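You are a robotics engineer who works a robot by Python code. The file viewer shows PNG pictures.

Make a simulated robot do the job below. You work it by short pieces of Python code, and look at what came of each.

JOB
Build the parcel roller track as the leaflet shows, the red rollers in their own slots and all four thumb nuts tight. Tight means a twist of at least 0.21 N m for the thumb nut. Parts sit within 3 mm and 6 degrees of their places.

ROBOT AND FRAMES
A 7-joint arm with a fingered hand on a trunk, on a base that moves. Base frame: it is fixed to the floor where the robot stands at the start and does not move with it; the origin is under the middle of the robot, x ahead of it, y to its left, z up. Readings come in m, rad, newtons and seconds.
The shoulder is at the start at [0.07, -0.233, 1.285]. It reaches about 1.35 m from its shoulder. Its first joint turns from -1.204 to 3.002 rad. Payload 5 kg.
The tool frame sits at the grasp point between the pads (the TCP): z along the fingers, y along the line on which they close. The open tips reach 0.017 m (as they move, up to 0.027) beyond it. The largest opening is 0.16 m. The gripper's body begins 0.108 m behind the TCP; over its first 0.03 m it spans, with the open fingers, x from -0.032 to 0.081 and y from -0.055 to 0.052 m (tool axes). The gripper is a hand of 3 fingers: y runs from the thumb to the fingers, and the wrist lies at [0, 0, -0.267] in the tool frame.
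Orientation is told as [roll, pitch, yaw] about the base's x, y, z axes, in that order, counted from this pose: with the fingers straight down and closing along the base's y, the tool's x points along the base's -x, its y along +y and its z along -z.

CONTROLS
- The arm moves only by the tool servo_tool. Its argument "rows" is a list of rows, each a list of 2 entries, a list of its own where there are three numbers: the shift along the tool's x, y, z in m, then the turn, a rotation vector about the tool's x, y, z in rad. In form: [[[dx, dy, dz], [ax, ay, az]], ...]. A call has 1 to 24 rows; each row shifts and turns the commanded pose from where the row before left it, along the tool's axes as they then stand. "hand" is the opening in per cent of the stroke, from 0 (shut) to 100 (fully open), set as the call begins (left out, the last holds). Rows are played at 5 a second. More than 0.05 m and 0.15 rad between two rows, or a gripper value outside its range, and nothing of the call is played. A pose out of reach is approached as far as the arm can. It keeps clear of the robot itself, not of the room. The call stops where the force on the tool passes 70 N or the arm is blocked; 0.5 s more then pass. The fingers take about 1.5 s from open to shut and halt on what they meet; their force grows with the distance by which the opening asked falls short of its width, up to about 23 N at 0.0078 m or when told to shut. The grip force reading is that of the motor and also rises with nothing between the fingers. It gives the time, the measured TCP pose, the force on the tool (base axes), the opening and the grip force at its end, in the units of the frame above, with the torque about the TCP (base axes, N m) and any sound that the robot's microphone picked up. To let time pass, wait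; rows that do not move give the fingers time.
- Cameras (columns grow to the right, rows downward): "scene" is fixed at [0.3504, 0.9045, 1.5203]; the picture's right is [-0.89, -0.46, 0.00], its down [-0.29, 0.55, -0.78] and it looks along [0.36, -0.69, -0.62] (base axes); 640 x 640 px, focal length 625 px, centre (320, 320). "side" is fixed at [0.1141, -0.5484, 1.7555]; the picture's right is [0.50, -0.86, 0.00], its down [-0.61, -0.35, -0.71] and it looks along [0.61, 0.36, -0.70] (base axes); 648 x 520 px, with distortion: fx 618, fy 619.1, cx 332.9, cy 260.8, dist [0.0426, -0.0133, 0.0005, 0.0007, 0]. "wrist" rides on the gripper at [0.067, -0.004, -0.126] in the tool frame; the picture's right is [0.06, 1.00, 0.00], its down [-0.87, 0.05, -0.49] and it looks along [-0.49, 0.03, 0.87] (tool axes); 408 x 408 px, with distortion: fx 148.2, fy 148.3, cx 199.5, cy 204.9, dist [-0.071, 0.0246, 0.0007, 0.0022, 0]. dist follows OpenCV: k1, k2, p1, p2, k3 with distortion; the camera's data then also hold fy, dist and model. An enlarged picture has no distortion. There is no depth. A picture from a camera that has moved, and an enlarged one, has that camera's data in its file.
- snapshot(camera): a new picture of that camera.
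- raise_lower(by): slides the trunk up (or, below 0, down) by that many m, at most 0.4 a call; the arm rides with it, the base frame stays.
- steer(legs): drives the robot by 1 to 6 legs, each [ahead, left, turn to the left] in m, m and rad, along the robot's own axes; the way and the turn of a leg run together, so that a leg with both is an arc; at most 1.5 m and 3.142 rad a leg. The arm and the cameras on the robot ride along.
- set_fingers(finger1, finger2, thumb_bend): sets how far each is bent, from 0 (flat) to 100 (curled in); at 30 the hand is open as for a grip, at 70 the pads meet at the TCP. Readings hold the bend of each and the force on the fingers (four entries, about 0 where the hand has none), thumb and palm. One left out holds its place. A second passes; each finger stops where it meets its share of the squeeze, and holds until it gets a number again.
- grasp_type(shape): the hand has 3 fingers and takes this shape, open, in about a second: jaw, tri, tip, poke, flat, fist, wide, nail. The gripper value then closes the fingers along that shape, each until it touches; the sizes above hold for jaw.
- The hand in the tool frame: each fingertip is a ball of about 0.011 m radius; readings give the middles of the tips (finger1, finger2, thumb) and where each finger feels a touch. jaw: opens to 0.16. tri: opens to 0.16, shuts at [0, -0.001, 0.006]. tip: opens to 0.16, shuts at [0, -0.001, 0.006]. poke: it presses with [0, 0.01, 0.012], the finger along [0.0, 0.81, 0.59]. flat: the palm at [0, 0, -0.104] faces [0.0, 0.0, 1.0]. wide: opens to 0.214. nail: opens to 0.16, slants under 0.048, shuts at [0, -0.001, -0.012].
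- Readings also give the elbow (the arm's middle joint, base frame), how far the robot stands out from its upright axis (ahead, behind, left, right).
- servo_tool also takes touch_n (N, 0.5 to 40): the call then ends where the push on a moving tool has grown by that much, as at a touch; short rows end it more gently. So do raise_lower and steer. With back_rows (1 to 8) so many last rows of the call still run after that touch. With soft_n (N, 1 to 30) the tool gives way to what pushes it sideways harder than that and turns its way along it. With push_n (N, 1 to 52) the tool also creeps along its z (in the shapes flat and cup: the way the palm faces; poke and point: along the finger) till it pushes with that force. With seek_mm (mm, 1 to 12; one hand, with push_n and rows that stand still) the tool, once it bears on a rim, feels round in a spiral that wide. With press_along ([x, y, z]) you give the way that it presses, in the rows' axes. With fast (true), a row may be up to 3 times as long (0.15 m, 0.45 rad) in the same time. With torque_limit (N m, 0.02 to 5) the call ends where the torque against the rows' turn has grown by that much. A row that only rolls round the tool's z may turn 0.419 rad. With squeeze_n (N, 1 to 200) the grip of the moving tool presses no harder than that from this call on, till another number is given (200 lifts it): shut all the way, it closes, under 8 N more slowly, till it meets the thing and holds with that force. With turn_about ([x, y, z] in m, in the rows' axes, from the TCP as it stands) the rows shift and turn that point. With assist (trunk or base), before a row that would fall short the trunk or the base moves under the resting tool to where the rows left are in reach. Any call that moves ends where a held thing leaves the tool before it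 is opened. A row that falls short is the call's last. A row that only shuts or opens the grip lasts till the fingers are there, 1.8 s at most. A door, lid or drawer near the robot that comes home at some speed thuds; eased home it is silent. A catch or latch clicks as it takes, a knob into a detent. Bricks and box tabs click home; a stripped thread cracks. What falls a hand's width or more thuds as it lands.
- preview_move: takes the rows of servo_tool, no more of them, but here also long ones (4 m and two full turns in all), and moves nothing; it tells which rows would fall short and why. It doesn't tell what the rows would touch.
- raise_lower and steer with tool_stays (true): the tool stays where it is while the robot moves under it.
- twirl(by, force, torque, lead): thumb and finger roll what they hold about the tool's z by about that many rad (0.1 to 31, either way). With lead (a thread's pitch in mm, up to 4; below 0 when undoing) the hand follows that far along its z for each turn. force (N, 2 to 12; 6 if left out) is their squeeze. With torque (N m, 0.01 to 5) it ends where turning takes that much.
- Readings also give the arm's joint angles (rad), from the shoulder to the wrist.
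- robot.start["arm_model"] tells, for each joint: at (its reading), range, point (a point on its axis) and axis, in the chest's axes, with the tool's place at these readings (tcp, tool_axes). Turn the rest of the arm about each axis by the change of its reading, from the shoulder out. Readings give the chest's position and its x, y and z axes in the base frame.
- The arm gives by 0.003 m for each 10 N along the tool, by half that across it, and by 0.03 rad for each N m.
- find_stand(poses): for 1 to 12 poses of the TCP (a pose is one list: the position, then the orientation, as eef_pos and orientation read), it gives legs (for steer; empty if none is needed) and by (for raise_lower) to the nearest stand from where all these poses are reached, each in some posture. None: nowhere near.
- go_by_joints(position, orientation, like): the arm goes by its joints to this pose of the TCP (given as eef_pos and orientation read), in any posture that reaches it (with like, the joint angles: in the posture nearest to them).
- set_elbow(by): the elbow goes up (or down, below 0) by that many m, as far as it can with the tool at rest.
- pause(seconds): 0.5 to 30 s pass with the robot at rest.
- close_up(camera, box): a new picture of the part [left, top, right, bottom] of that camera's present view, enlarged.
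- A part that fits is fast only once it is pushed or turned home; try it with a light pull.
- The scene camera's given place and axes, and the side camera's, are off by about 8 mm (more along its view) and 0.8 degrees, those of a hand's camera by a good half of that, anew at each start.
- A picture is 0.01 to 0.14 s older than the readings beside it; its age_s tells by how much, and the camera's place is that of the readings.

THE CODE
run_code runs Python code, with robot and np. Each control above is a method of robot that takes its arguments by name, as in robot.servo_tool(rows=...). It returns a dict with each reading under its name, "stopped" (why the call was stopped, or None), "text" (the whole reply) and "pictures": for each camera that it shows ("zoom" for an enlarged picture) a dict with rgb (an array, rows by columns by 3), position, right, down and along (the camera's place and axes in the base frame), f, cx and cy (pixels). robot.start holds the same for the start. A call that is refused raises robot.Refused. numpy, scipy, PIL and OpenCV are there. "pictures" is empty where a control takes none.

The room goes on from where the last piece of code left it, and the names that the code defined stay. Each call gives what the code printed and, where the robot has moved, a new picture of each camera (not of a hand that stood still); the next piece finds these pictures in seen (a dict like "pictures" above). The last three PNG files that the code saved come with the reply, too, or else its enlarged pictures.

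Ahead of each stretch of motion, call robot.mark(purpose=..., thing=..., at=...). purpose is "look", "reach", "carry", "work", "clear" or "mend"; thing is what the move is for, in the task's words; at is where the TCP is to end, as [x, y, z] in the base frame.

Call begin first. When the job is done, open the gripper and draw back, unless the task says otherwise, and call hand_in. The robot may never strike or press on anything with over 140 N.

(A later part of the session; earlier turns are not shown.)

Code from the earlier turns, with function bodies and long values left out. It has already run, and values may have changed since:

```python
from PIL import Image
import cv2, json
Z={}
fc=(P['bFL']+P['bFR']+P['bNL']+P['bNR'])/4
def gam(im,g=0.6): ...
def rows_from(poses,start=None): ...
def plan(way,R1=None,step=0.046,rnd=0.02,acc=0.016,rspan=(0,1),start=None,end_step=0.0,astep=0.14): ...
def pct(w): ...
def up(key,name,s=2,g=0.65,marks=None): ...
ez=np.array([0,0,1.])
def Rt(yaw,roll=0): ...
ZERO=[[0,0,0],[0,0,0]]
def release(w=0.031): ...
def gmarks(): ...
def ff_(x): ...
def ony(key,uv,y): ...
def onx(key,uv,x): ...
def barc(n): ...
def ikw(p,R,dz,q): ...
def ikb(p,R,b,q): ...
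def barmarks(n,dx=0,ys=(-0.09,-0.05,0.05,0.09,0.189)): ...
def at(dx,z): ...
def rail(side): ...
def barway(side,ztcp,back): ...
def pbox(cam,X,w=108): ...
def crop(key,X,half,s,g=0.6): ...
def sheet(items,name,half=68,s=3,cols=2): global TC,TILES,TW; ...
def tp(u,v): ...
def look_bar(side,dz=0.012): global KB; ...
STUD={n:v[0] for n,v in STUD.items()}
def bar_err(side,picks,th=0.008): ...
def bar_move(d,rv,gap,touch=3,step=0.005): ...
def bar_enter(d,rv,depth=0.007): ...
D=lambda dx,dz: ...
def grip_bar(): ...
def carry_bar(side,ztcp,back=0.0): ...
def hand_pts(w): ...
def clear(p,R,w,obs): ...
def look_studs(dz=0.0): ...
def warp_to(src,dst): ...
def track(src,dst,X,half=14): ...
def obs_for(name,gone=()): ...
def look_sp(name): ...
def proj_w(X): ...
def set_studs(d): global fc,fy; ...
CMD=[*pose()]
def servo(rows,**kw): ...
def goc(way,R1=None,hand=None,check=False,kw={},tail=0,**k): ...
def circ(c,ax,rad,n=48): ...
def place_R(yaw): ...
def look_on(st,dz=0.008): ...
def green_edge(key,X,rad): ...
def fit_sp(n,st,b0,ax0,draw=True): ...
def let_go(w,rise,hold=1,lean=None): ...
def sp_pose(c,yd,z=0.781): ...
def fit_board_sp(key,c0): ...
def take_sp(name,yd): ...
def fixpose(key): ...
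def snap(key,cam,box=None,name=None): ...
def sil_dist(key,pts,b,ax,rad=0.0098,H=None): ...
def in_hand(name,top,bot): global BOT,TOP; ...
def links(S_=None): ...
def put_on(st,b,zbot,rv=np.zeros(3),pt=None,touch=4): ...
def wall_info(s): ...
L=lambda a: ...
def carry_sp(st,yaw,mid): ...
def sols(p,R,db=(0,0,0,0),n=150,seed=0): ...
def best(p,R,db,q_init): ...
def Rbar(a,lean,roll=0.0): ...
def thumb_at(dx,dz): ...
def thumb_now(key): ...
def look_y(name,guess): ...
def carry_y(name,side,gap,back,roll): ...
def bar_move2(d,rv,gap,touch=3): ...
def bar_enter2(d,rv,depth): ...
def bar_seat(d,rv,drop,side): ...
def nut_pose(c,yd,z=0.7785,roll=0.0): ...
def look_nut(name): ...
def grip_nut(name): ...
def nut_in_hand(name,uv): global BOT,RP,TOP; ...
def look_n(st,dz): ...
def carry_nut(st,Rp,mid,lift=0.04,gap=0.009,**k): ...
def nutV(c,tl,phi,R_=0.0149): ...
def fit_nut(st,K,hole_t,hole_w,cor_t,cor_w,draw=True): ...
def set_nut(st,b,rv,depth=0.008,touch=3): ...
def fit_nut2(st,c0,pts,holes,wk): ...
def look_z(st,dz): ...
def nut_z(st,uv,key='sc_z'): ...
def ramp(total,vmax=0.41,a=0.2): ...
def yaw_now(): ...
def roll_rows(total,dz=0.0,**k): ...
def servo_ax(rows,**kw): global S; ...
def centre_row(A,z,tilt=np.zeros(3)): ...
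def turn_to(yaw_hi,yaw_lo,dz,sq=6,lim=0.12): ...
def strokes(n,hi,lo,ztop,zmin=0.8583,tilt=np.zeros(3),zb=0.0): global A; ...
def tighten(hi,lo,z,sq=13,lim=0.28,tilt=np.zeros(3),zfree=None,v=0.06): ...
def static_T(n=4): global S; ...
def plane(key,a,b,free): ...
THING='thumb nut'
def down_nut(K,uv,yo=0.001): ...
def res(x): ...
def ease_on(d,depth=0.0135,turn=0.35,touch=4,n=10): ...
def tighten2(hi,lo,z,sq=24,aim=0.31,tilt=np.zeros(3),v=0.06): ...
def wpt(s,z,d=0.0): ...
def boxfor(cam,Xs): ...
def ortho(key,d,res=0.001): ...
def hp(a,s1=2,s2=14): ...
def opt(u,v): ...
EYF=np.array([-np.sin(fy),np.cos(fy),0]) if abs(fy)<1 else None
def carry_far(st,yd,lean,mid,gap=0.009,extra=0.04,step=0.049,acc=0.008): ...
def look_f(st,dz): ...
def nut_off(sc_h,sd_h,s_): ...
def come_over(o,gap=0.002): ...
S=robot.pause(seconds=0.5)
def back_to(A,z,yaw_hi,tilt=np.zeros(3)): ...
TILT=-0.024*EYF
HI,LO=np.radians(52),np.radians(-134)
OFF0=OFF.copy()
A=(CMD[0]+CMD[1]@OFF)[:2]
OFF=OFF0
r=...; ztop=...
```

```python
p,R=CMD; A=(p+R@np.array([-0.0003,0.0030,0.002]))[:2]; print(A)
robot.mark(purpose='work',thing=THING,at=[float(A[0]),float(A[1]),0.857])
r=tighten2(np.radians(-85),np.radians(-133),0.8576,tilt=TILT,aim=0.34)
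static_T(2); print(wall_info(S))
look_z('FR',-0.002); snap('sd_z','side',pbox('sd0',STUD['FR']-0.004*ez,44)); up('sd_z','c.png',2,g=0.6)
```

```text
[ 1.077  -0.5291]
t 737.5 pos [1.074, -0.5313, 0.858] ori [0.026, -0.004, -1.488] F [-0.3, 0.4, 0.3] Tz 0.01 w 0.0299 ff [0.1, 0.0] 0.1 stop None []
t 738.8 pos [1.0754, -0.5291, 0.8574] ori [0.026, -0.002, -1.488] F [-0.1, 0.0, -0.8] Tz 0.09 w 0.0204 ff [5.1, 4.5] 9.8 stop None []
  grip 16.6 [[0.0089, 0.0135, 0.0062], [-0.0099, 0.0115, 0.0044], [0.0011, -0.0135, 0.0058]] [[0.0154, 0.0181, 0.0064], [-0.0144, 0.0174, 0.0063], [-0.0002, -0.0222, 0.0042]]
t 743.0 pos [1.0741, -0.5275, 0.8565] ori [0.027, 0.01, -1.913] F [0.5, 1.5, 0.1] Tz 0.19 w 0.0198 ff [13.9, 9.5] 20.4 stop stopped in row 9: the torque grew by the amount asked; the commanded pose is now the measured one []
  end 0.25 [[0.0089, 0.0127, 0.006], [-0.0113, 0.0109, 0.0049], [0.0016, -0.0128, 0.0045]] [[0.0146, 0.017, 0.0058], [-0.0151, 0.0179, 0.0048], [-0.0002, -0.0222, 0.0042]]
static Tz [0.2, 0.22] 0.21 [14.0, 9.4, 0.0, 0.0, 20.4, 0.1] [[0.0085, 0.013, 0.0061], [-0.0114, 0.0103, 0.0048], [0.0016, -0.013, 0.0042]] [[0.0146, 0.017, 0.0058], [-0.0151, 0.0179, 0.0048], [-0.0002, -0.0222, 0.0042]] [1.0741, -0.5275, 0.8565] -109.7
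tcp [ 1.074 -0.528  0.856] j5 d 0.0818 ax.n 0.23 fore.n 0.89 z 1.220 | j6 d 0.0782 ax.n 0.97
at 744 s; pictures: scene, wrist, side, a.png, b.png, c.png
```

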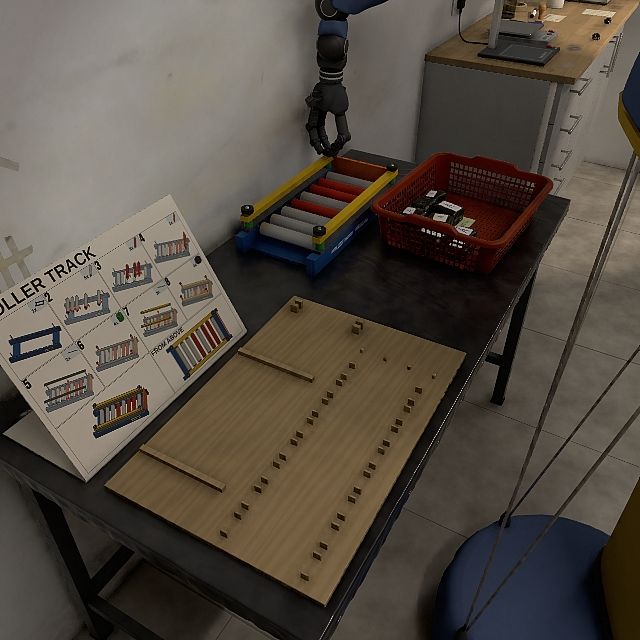

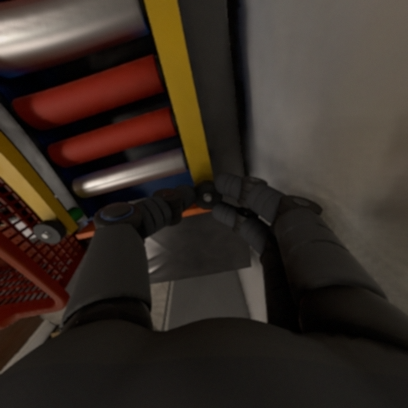

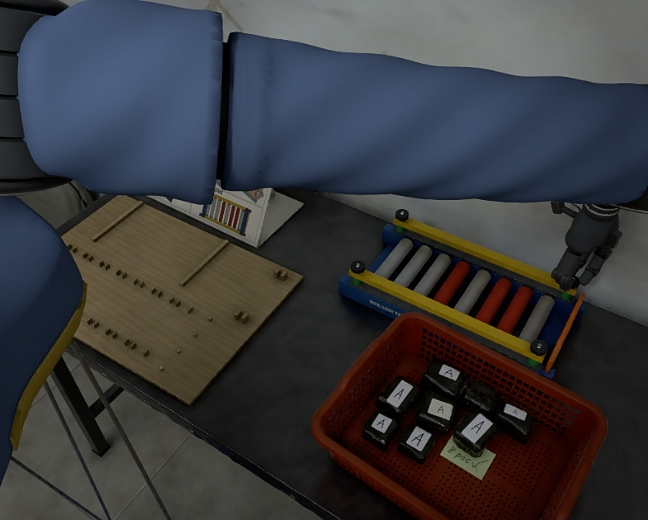

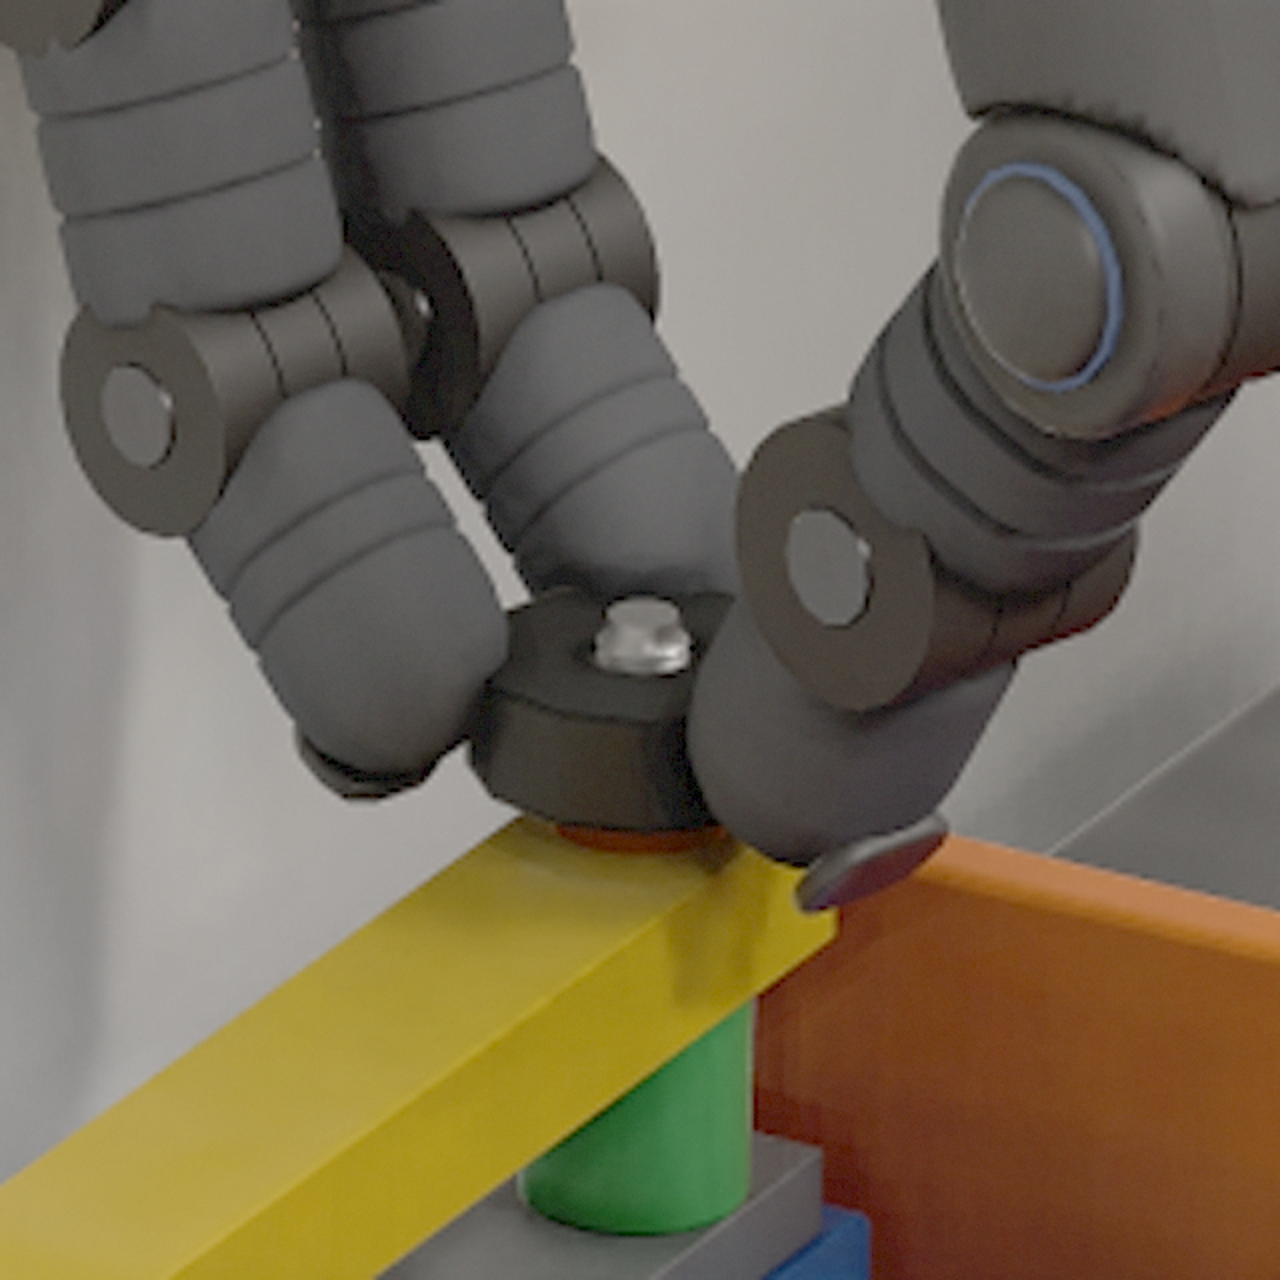

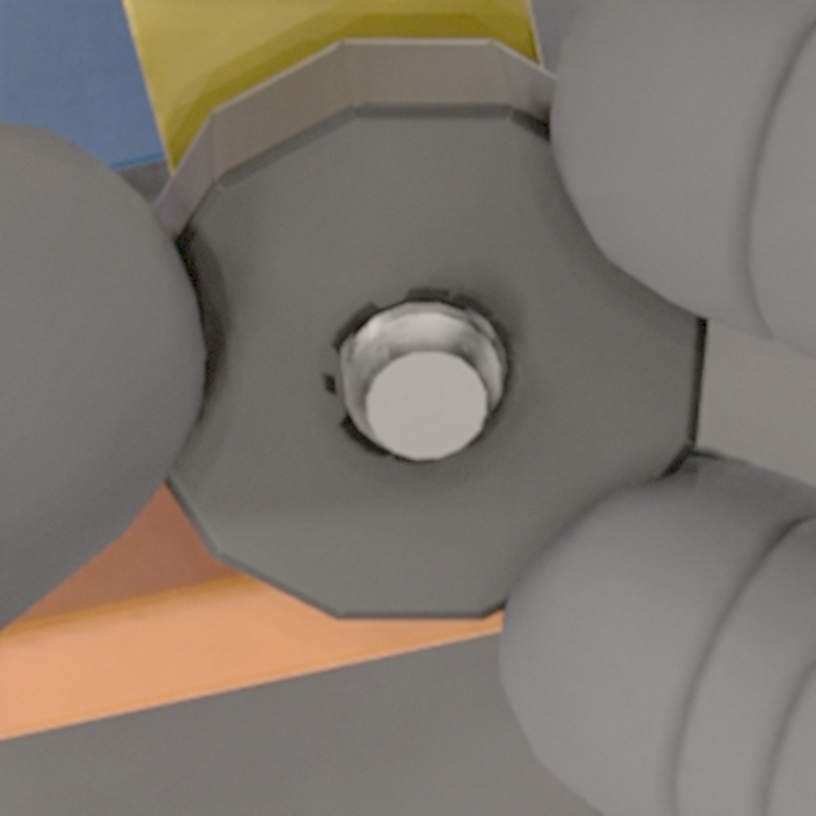

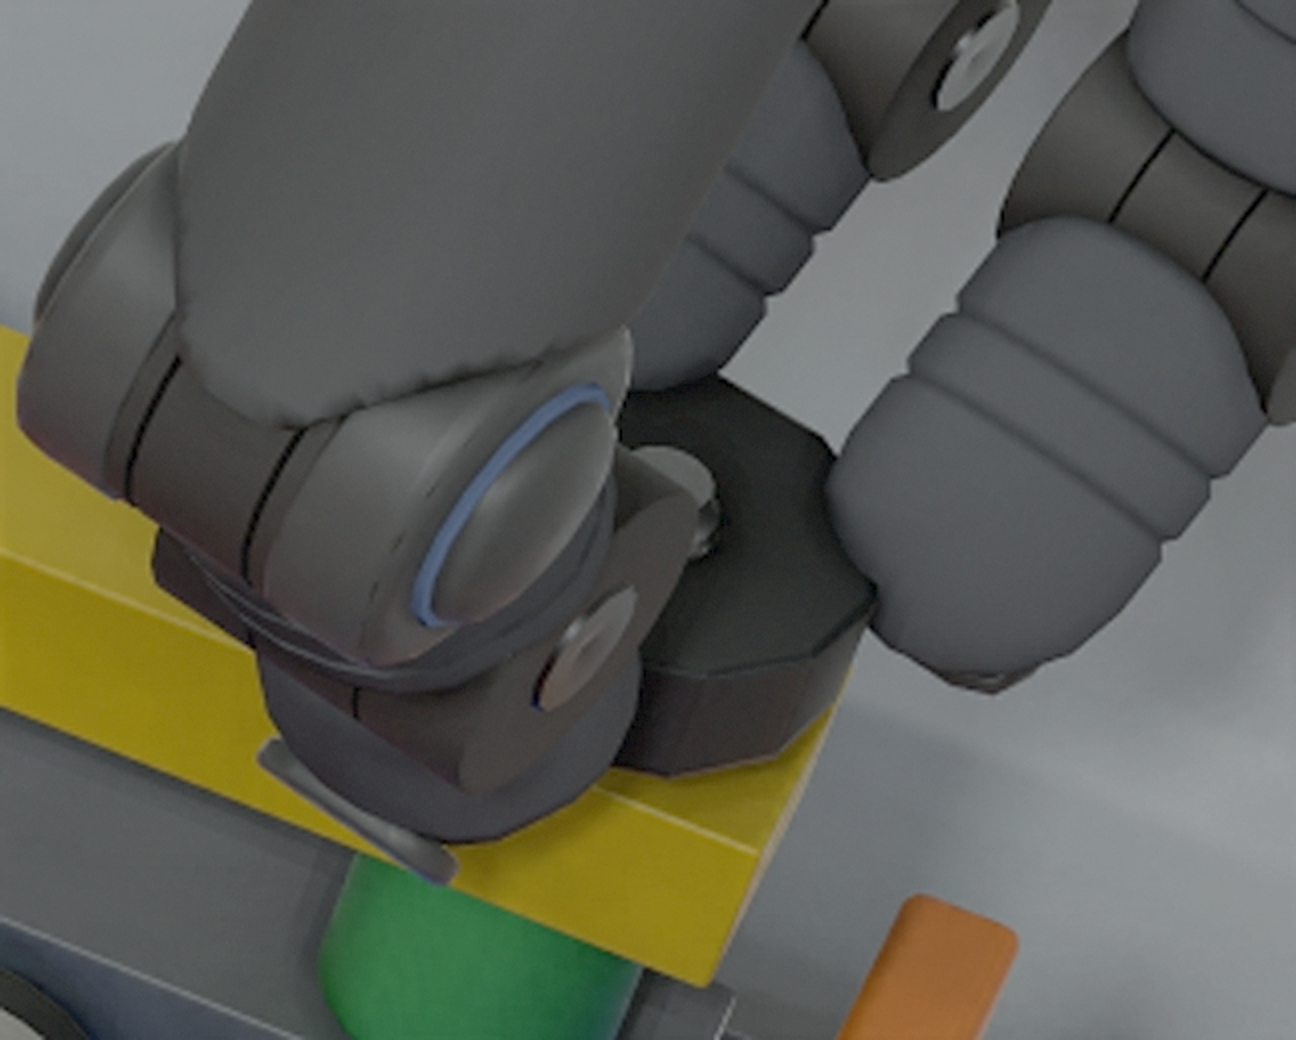

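```python
r=servo_ax([[[0,0,0],[0,0,0.025]]]*4,torque_limit=0.17)
static_T(3)
look_z('FR',-0.002); snap('sd_z','side',pbox('sd0',STUD['FR']-0.004*ez,44)); up('sd_z','c.png',2,g=0.6)
```

```text
t 745.5 pos [1.0739, -0.5272, 0.8565] ori [0.031, 0.013, -2.006] F [3.1, 0.9, 0.0] Tz 0.34 w 0.02 ff [17.8, 10.8] 21.0 stop None []
static Tz [0.35, 0.35, 0.36] 0.353 [17.9, 10.7, 0.0, 0.1, 21.1, 0.0] [[0.0092, 0.0131, 0.006], [-0.0105, 0.0105, 0.0052], [0.0019, -0.0134, 0.0052]] [[0.0146, 0.017, 0.0058], [-0.0151, 0.0179, 0.0048], [0.0005, -0.0211, 0.0032]] [1.0739, -0.5272, 0.8565] -115.0
at 747 s; pictures: scene, wrist, side, a.png, b.png, c.png
```

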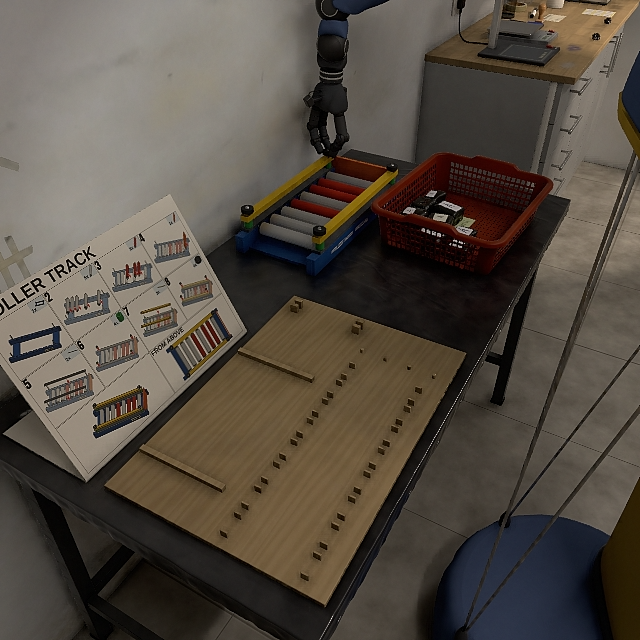

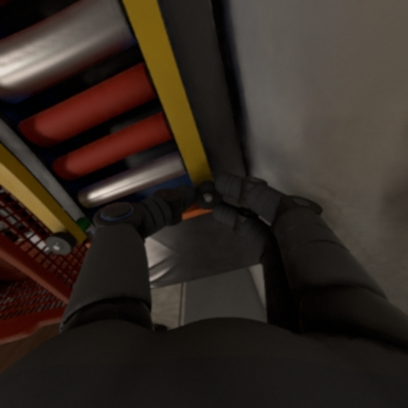

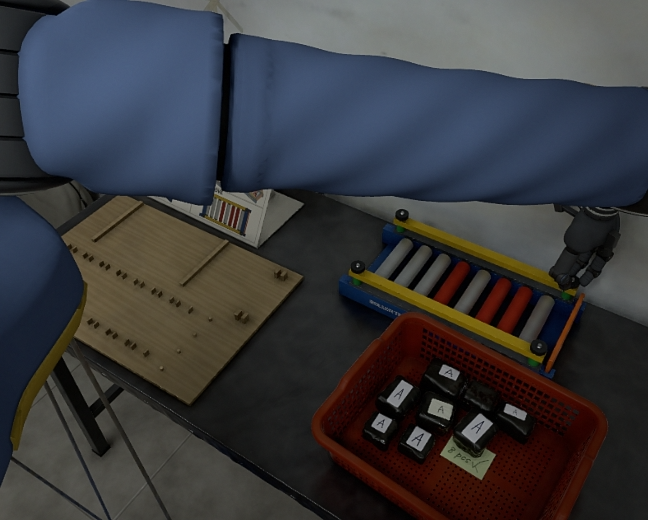

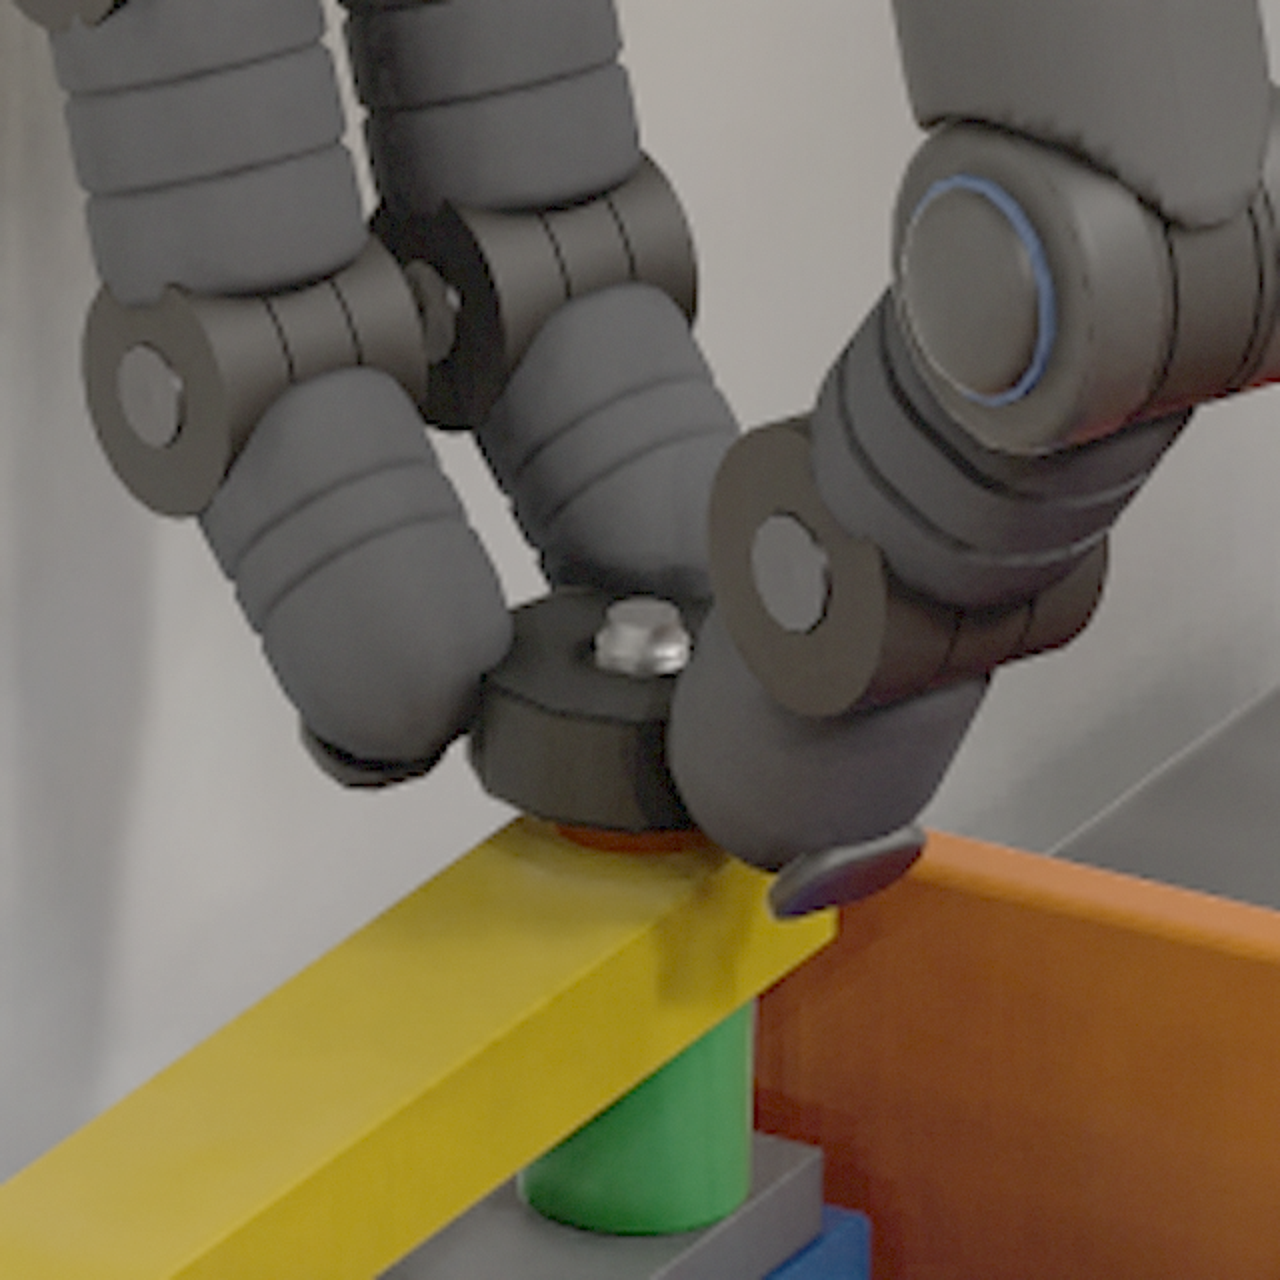

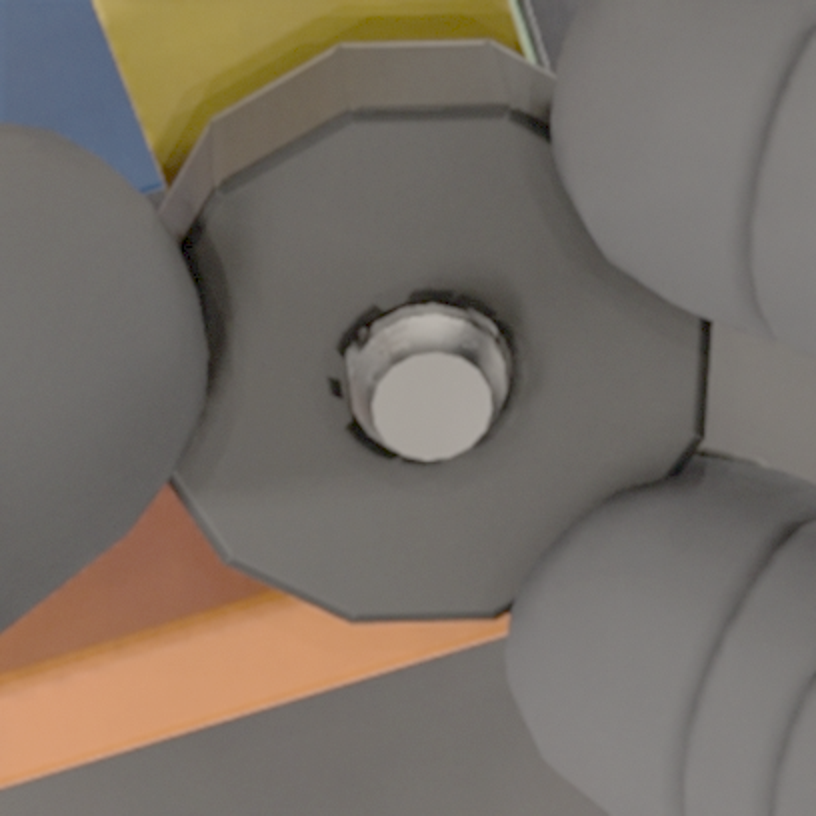

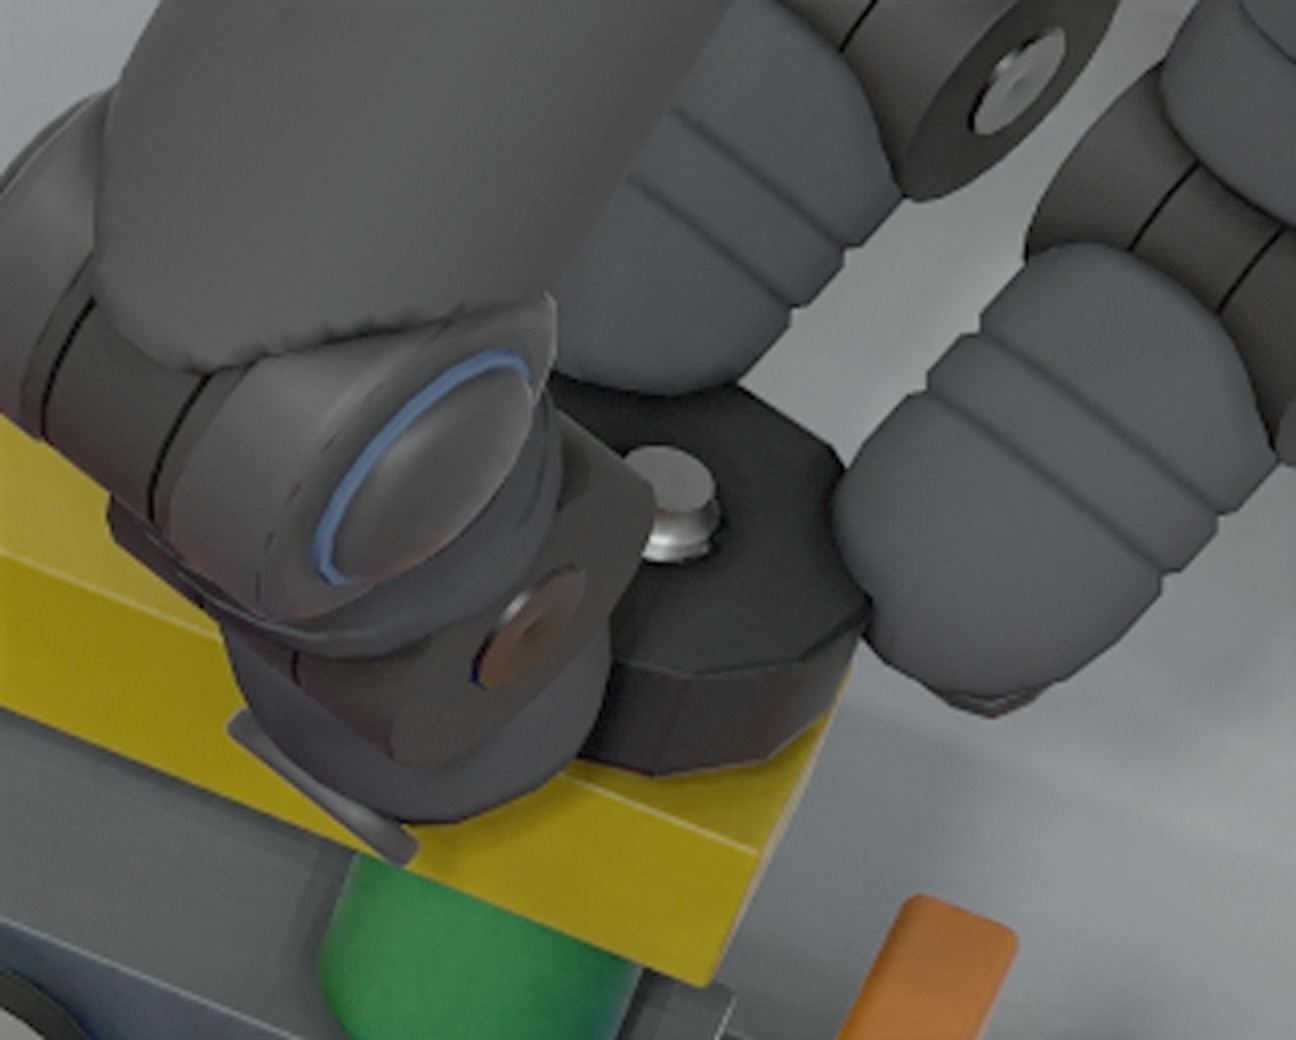

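```python
p,R=CMD; end=np.array([0.88,-0.60,1.04]); st=tuple(CMD)
robot.mark(purpose='clear',thing=THING,at=end.tolist())
Q=plan([p+0.034*ez,p+np.array([-0.04,-0.012,0.065]),end],Rt(np.radians(-95)),start=st,step=0.04,acc=0.008,rnd=0.008,rspan=(0.25,1))
rows=rows_from(Q,st); k=next(i for i,(q,_) in enumerate(Q) if q[0]<p[0]-0.035)+1
print(len(rows),k,robot.preview_move(rows=rows)['text'][:80])
servo([ZERO,ZERO]+rows[:k],hand=pct(0.030))
servo(rows[k:],hand=100,squeeze_n=200)
Xc=np.r_[fc[:2],0.81]
snap('sc_end','scene',pbox('sc0',Xc,200)); up('sc_end','a.png',2,g=0.6)
snap('sd_end','side',pbox('sd0',Xc,290)); up('sd_end','b.png',2,g=0.6)
snap('sd_leaf','side',[130,70,310,250]); up('sd_leaf','c.png',2,g=0.7)
```

```text
12 5 every row is in reach
fingertips at the last pose, as now bent (base frame): [[0
t 750.1 pos [1.0139, -0.5489, 0.9362] ori [0.027, 0.01, -1.965] F [-0.1, 0.4, -0.2] T [-0.01, -0.01, -0.01] w 0.0313 gf 0.1 ff [0.0, 0.1, 0.1, 0.1, 0.1, 0.0] stop None
    joints allow a turn about the tool's z of: [0.698, -5.236] | stops so far: 1
    meas-cmd [-2.2 -2.5  0.8] [ -2.  -5. -11.]
t 752.4 pos [0.8799, -0.6007, 1.0407] ori [0.001, -0.001, -1.668] F [0.5, -0.7, -0.1] T [0.03, -0.01, 0.04] w 0.1601 gf 0.1 ff [0.1, 0.0, 0.0, 0.0, 0.0, 0.1] stop None
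    joints allow a turn about the tool's z of: [1.047, -4.887] | stops so far: 1
    meas-cmd [-0.1 -0.7  0.7] [ -1.  -1. -10.]
at 752 s; pictures: scene, wrist, side, a.png, b.png, c.png
```

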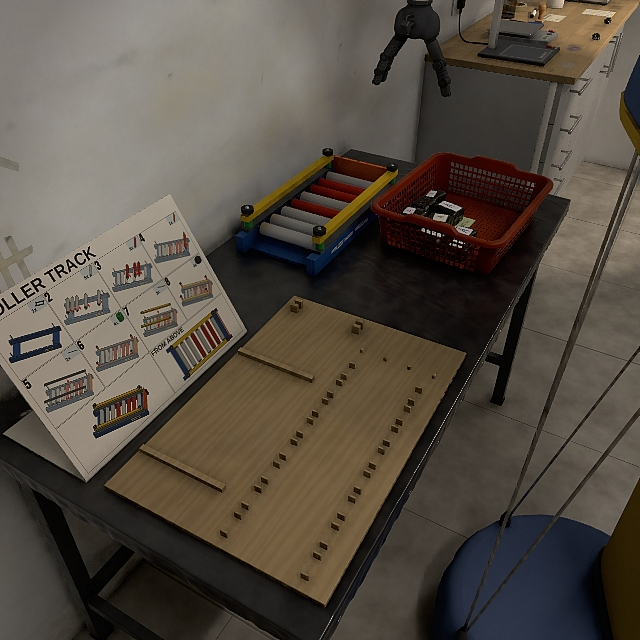

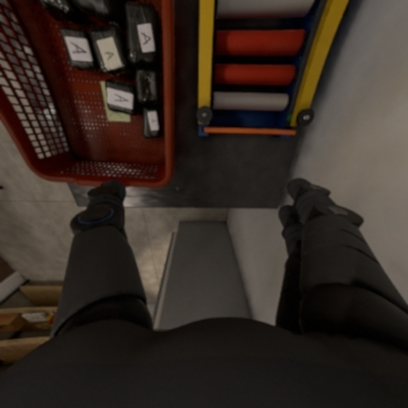

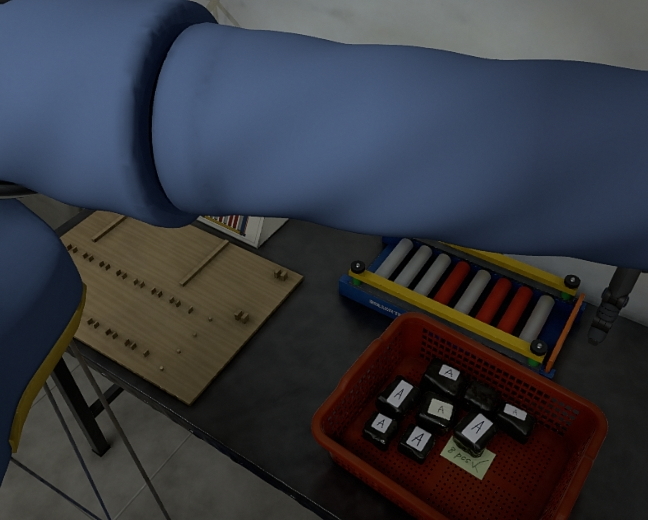

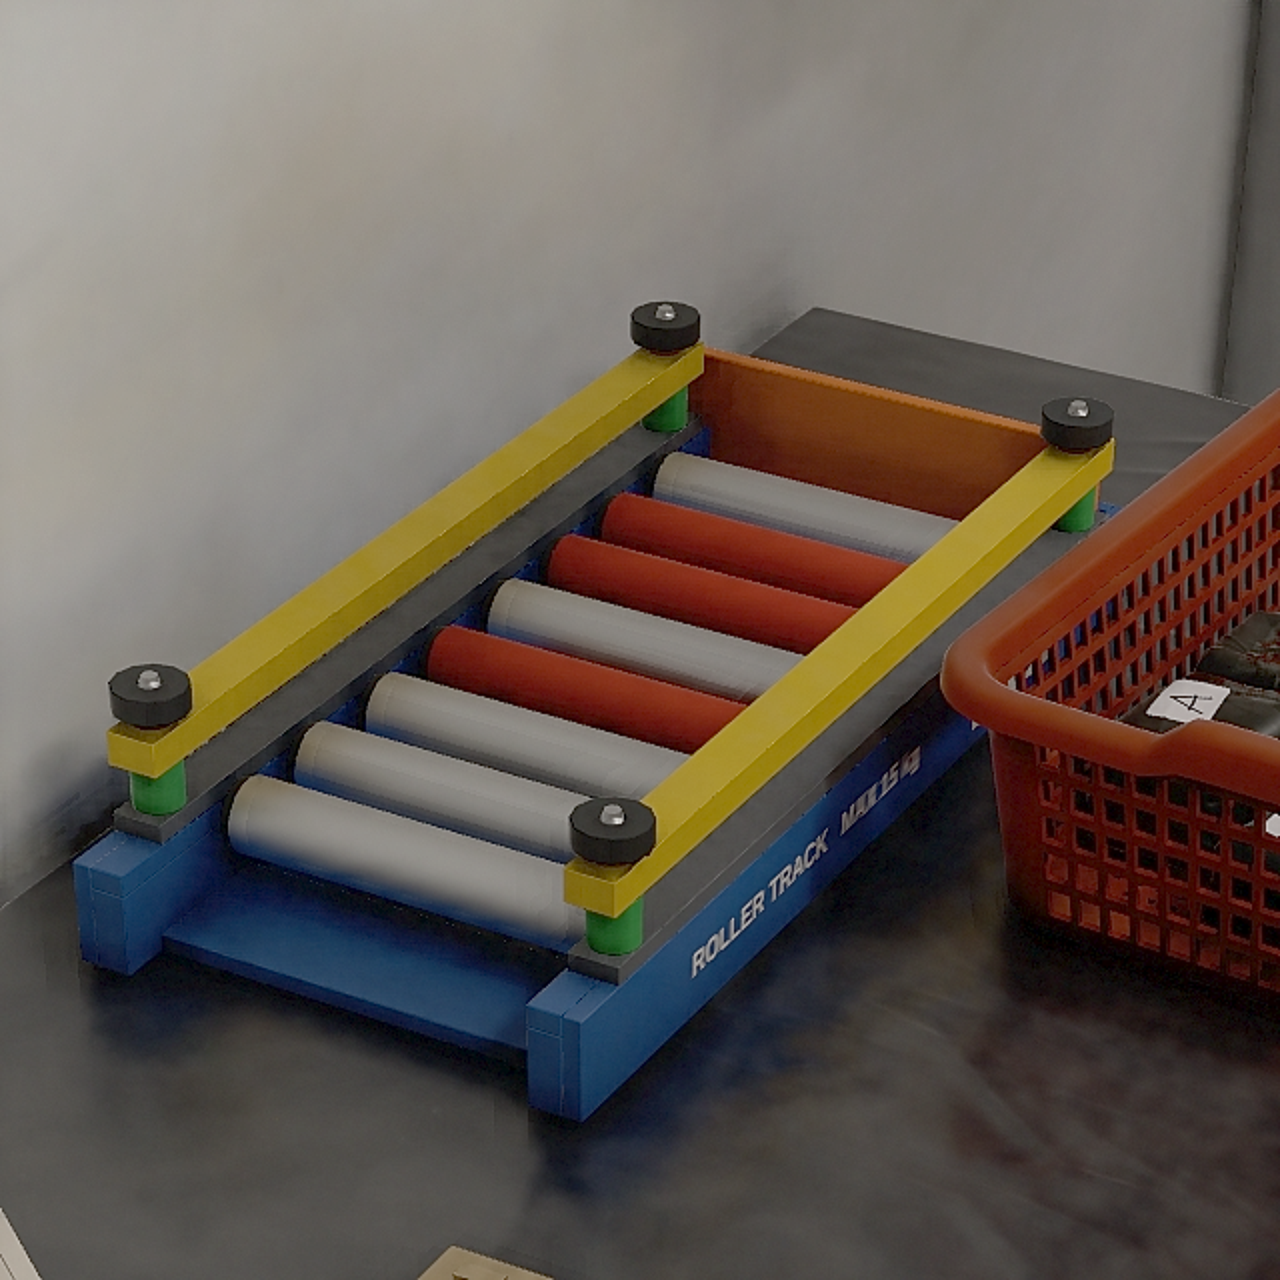

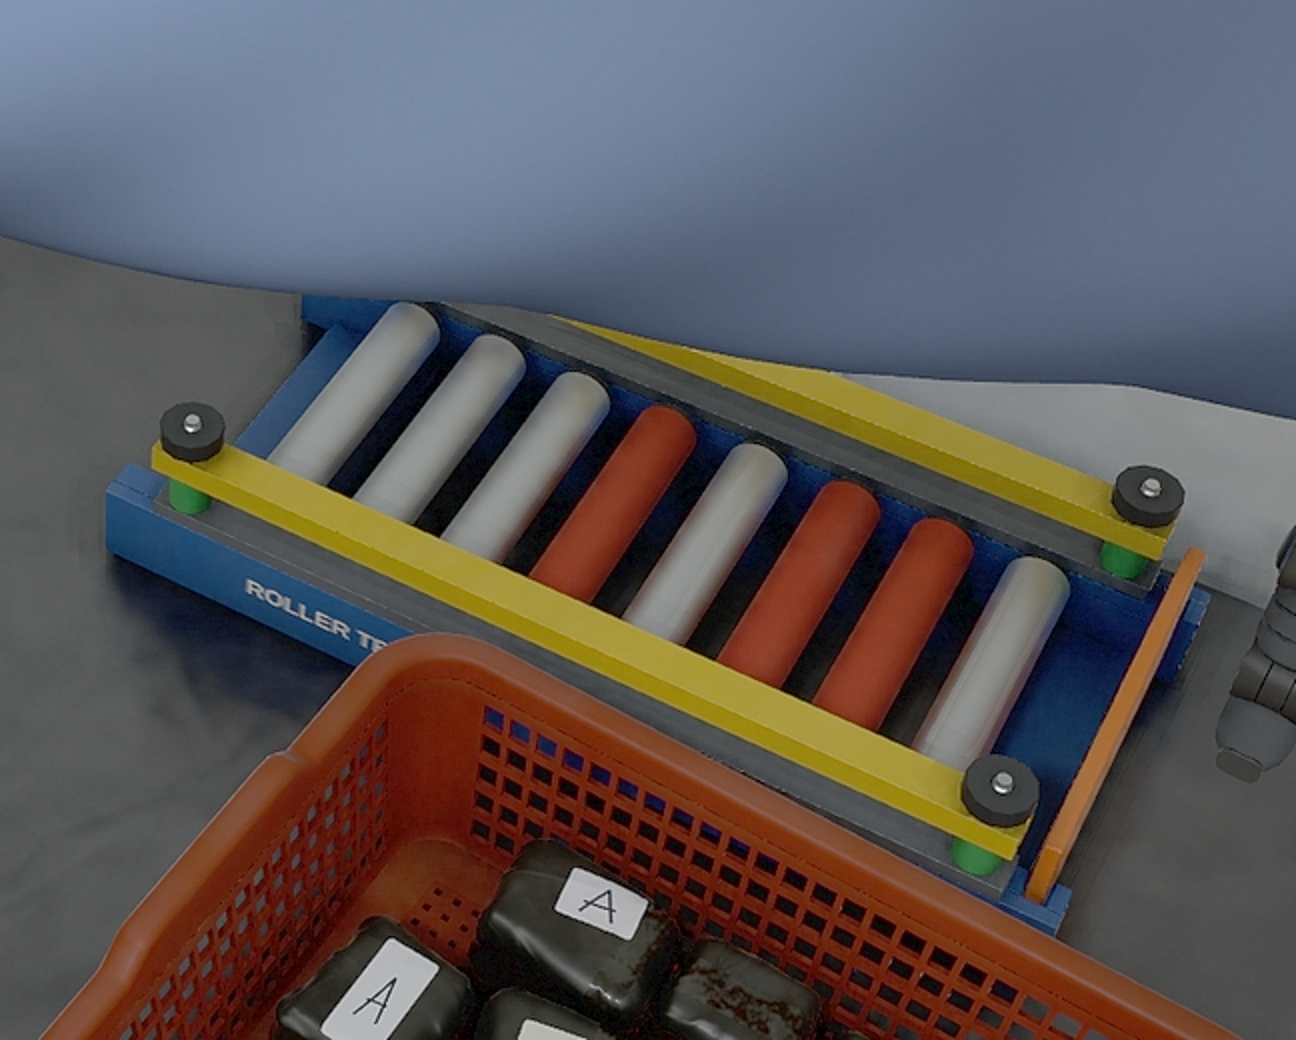

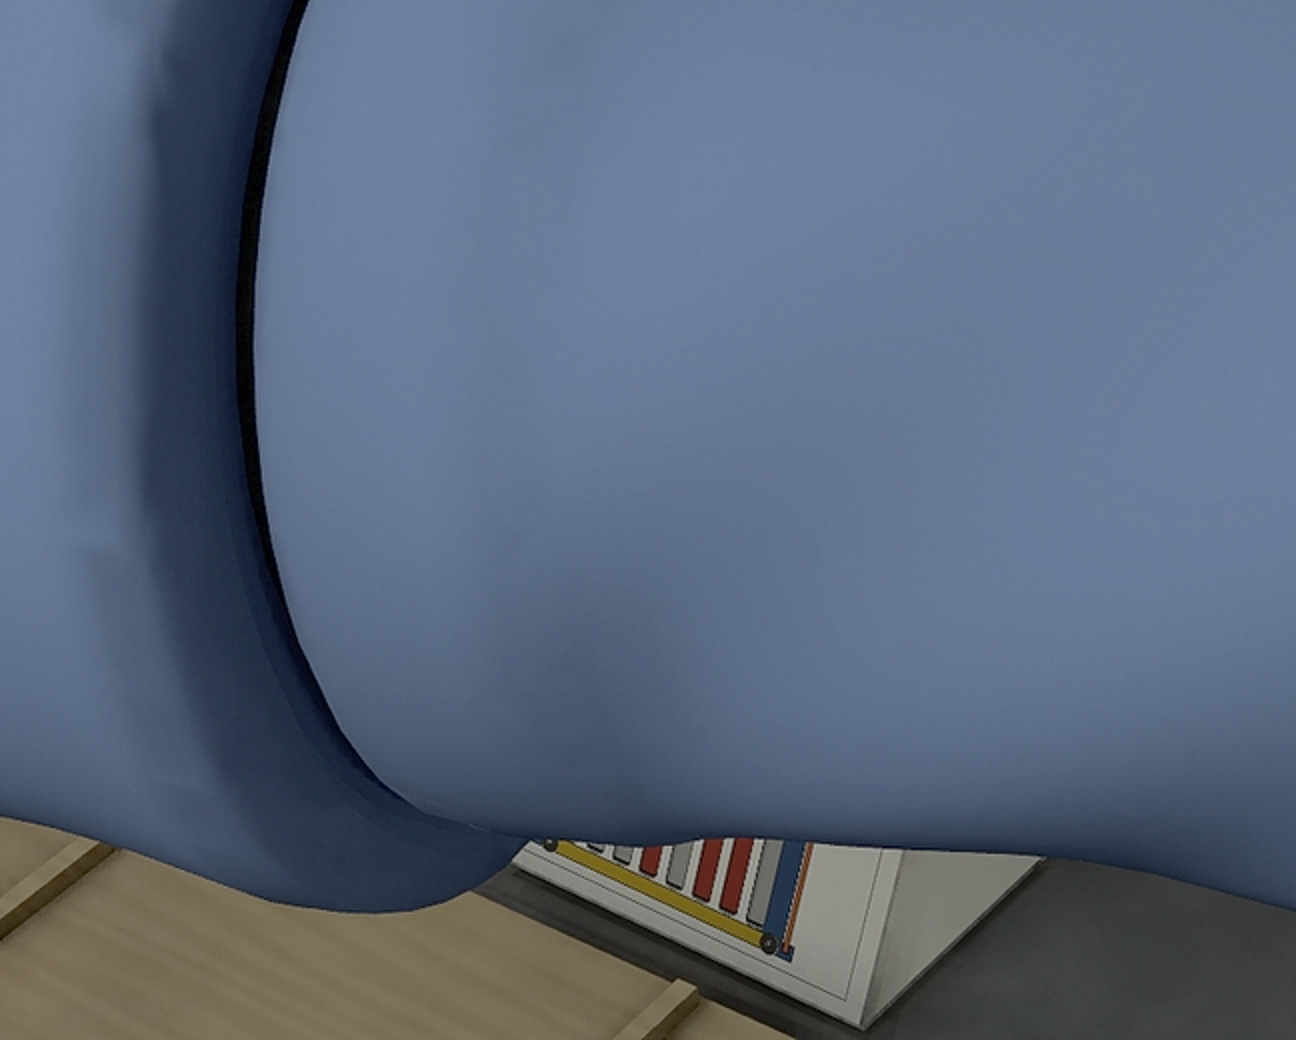

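```python
snap('sc_leaf','scene',[80,290,250,460]); up('sc_leaf','a.png',2,g=0.6)
snap('sc_last','scene')
a=np.asarray(Z['sc0']['rgb']); b=np.asarray(Z['sc_last']['rgb'])
Image.fromarray(np.hstack([gam(a,0.65),gam(b,0.65)])).save('b.png')
ga,gb=[cv2.cvtColor(x,cv2.COLOR_RGB2GRAY).astype(np.float32) for x in(a,b)]
for nm,(x0,y0,x1,y1) in dict(basket=(470,170,555,275),leaflet=(5,260,200,440),board=(260,480,400,600),frame=(232,232,330,280)).items():
    print(nm,np.round(cv2.phaseCorrelate(ga[y0:y1,x0:x1].copy(),gb[y0:y1,x0:x1].copy())[0],2))
for st in STUD:
    snap('sc_n'+st,'scene',pbox('sc0',STUD[st]-0.018*ez,44))
Image.fromarray(np.vstack([np.hstack([gam(np.asarray(Z['sc_n'+s]['rgb']),0.55) for s in row]) for row in (('FL','FR'),('NL','NR'))])).save('c.png')
```

```text
basket [ 0.04 -0.  ]
leaflet [-0.    0.01]
board [ 0.21 -0.17]
frame [-6.51 -0.46]
at 752 s; pictures: a.png, b.png, c.png
```

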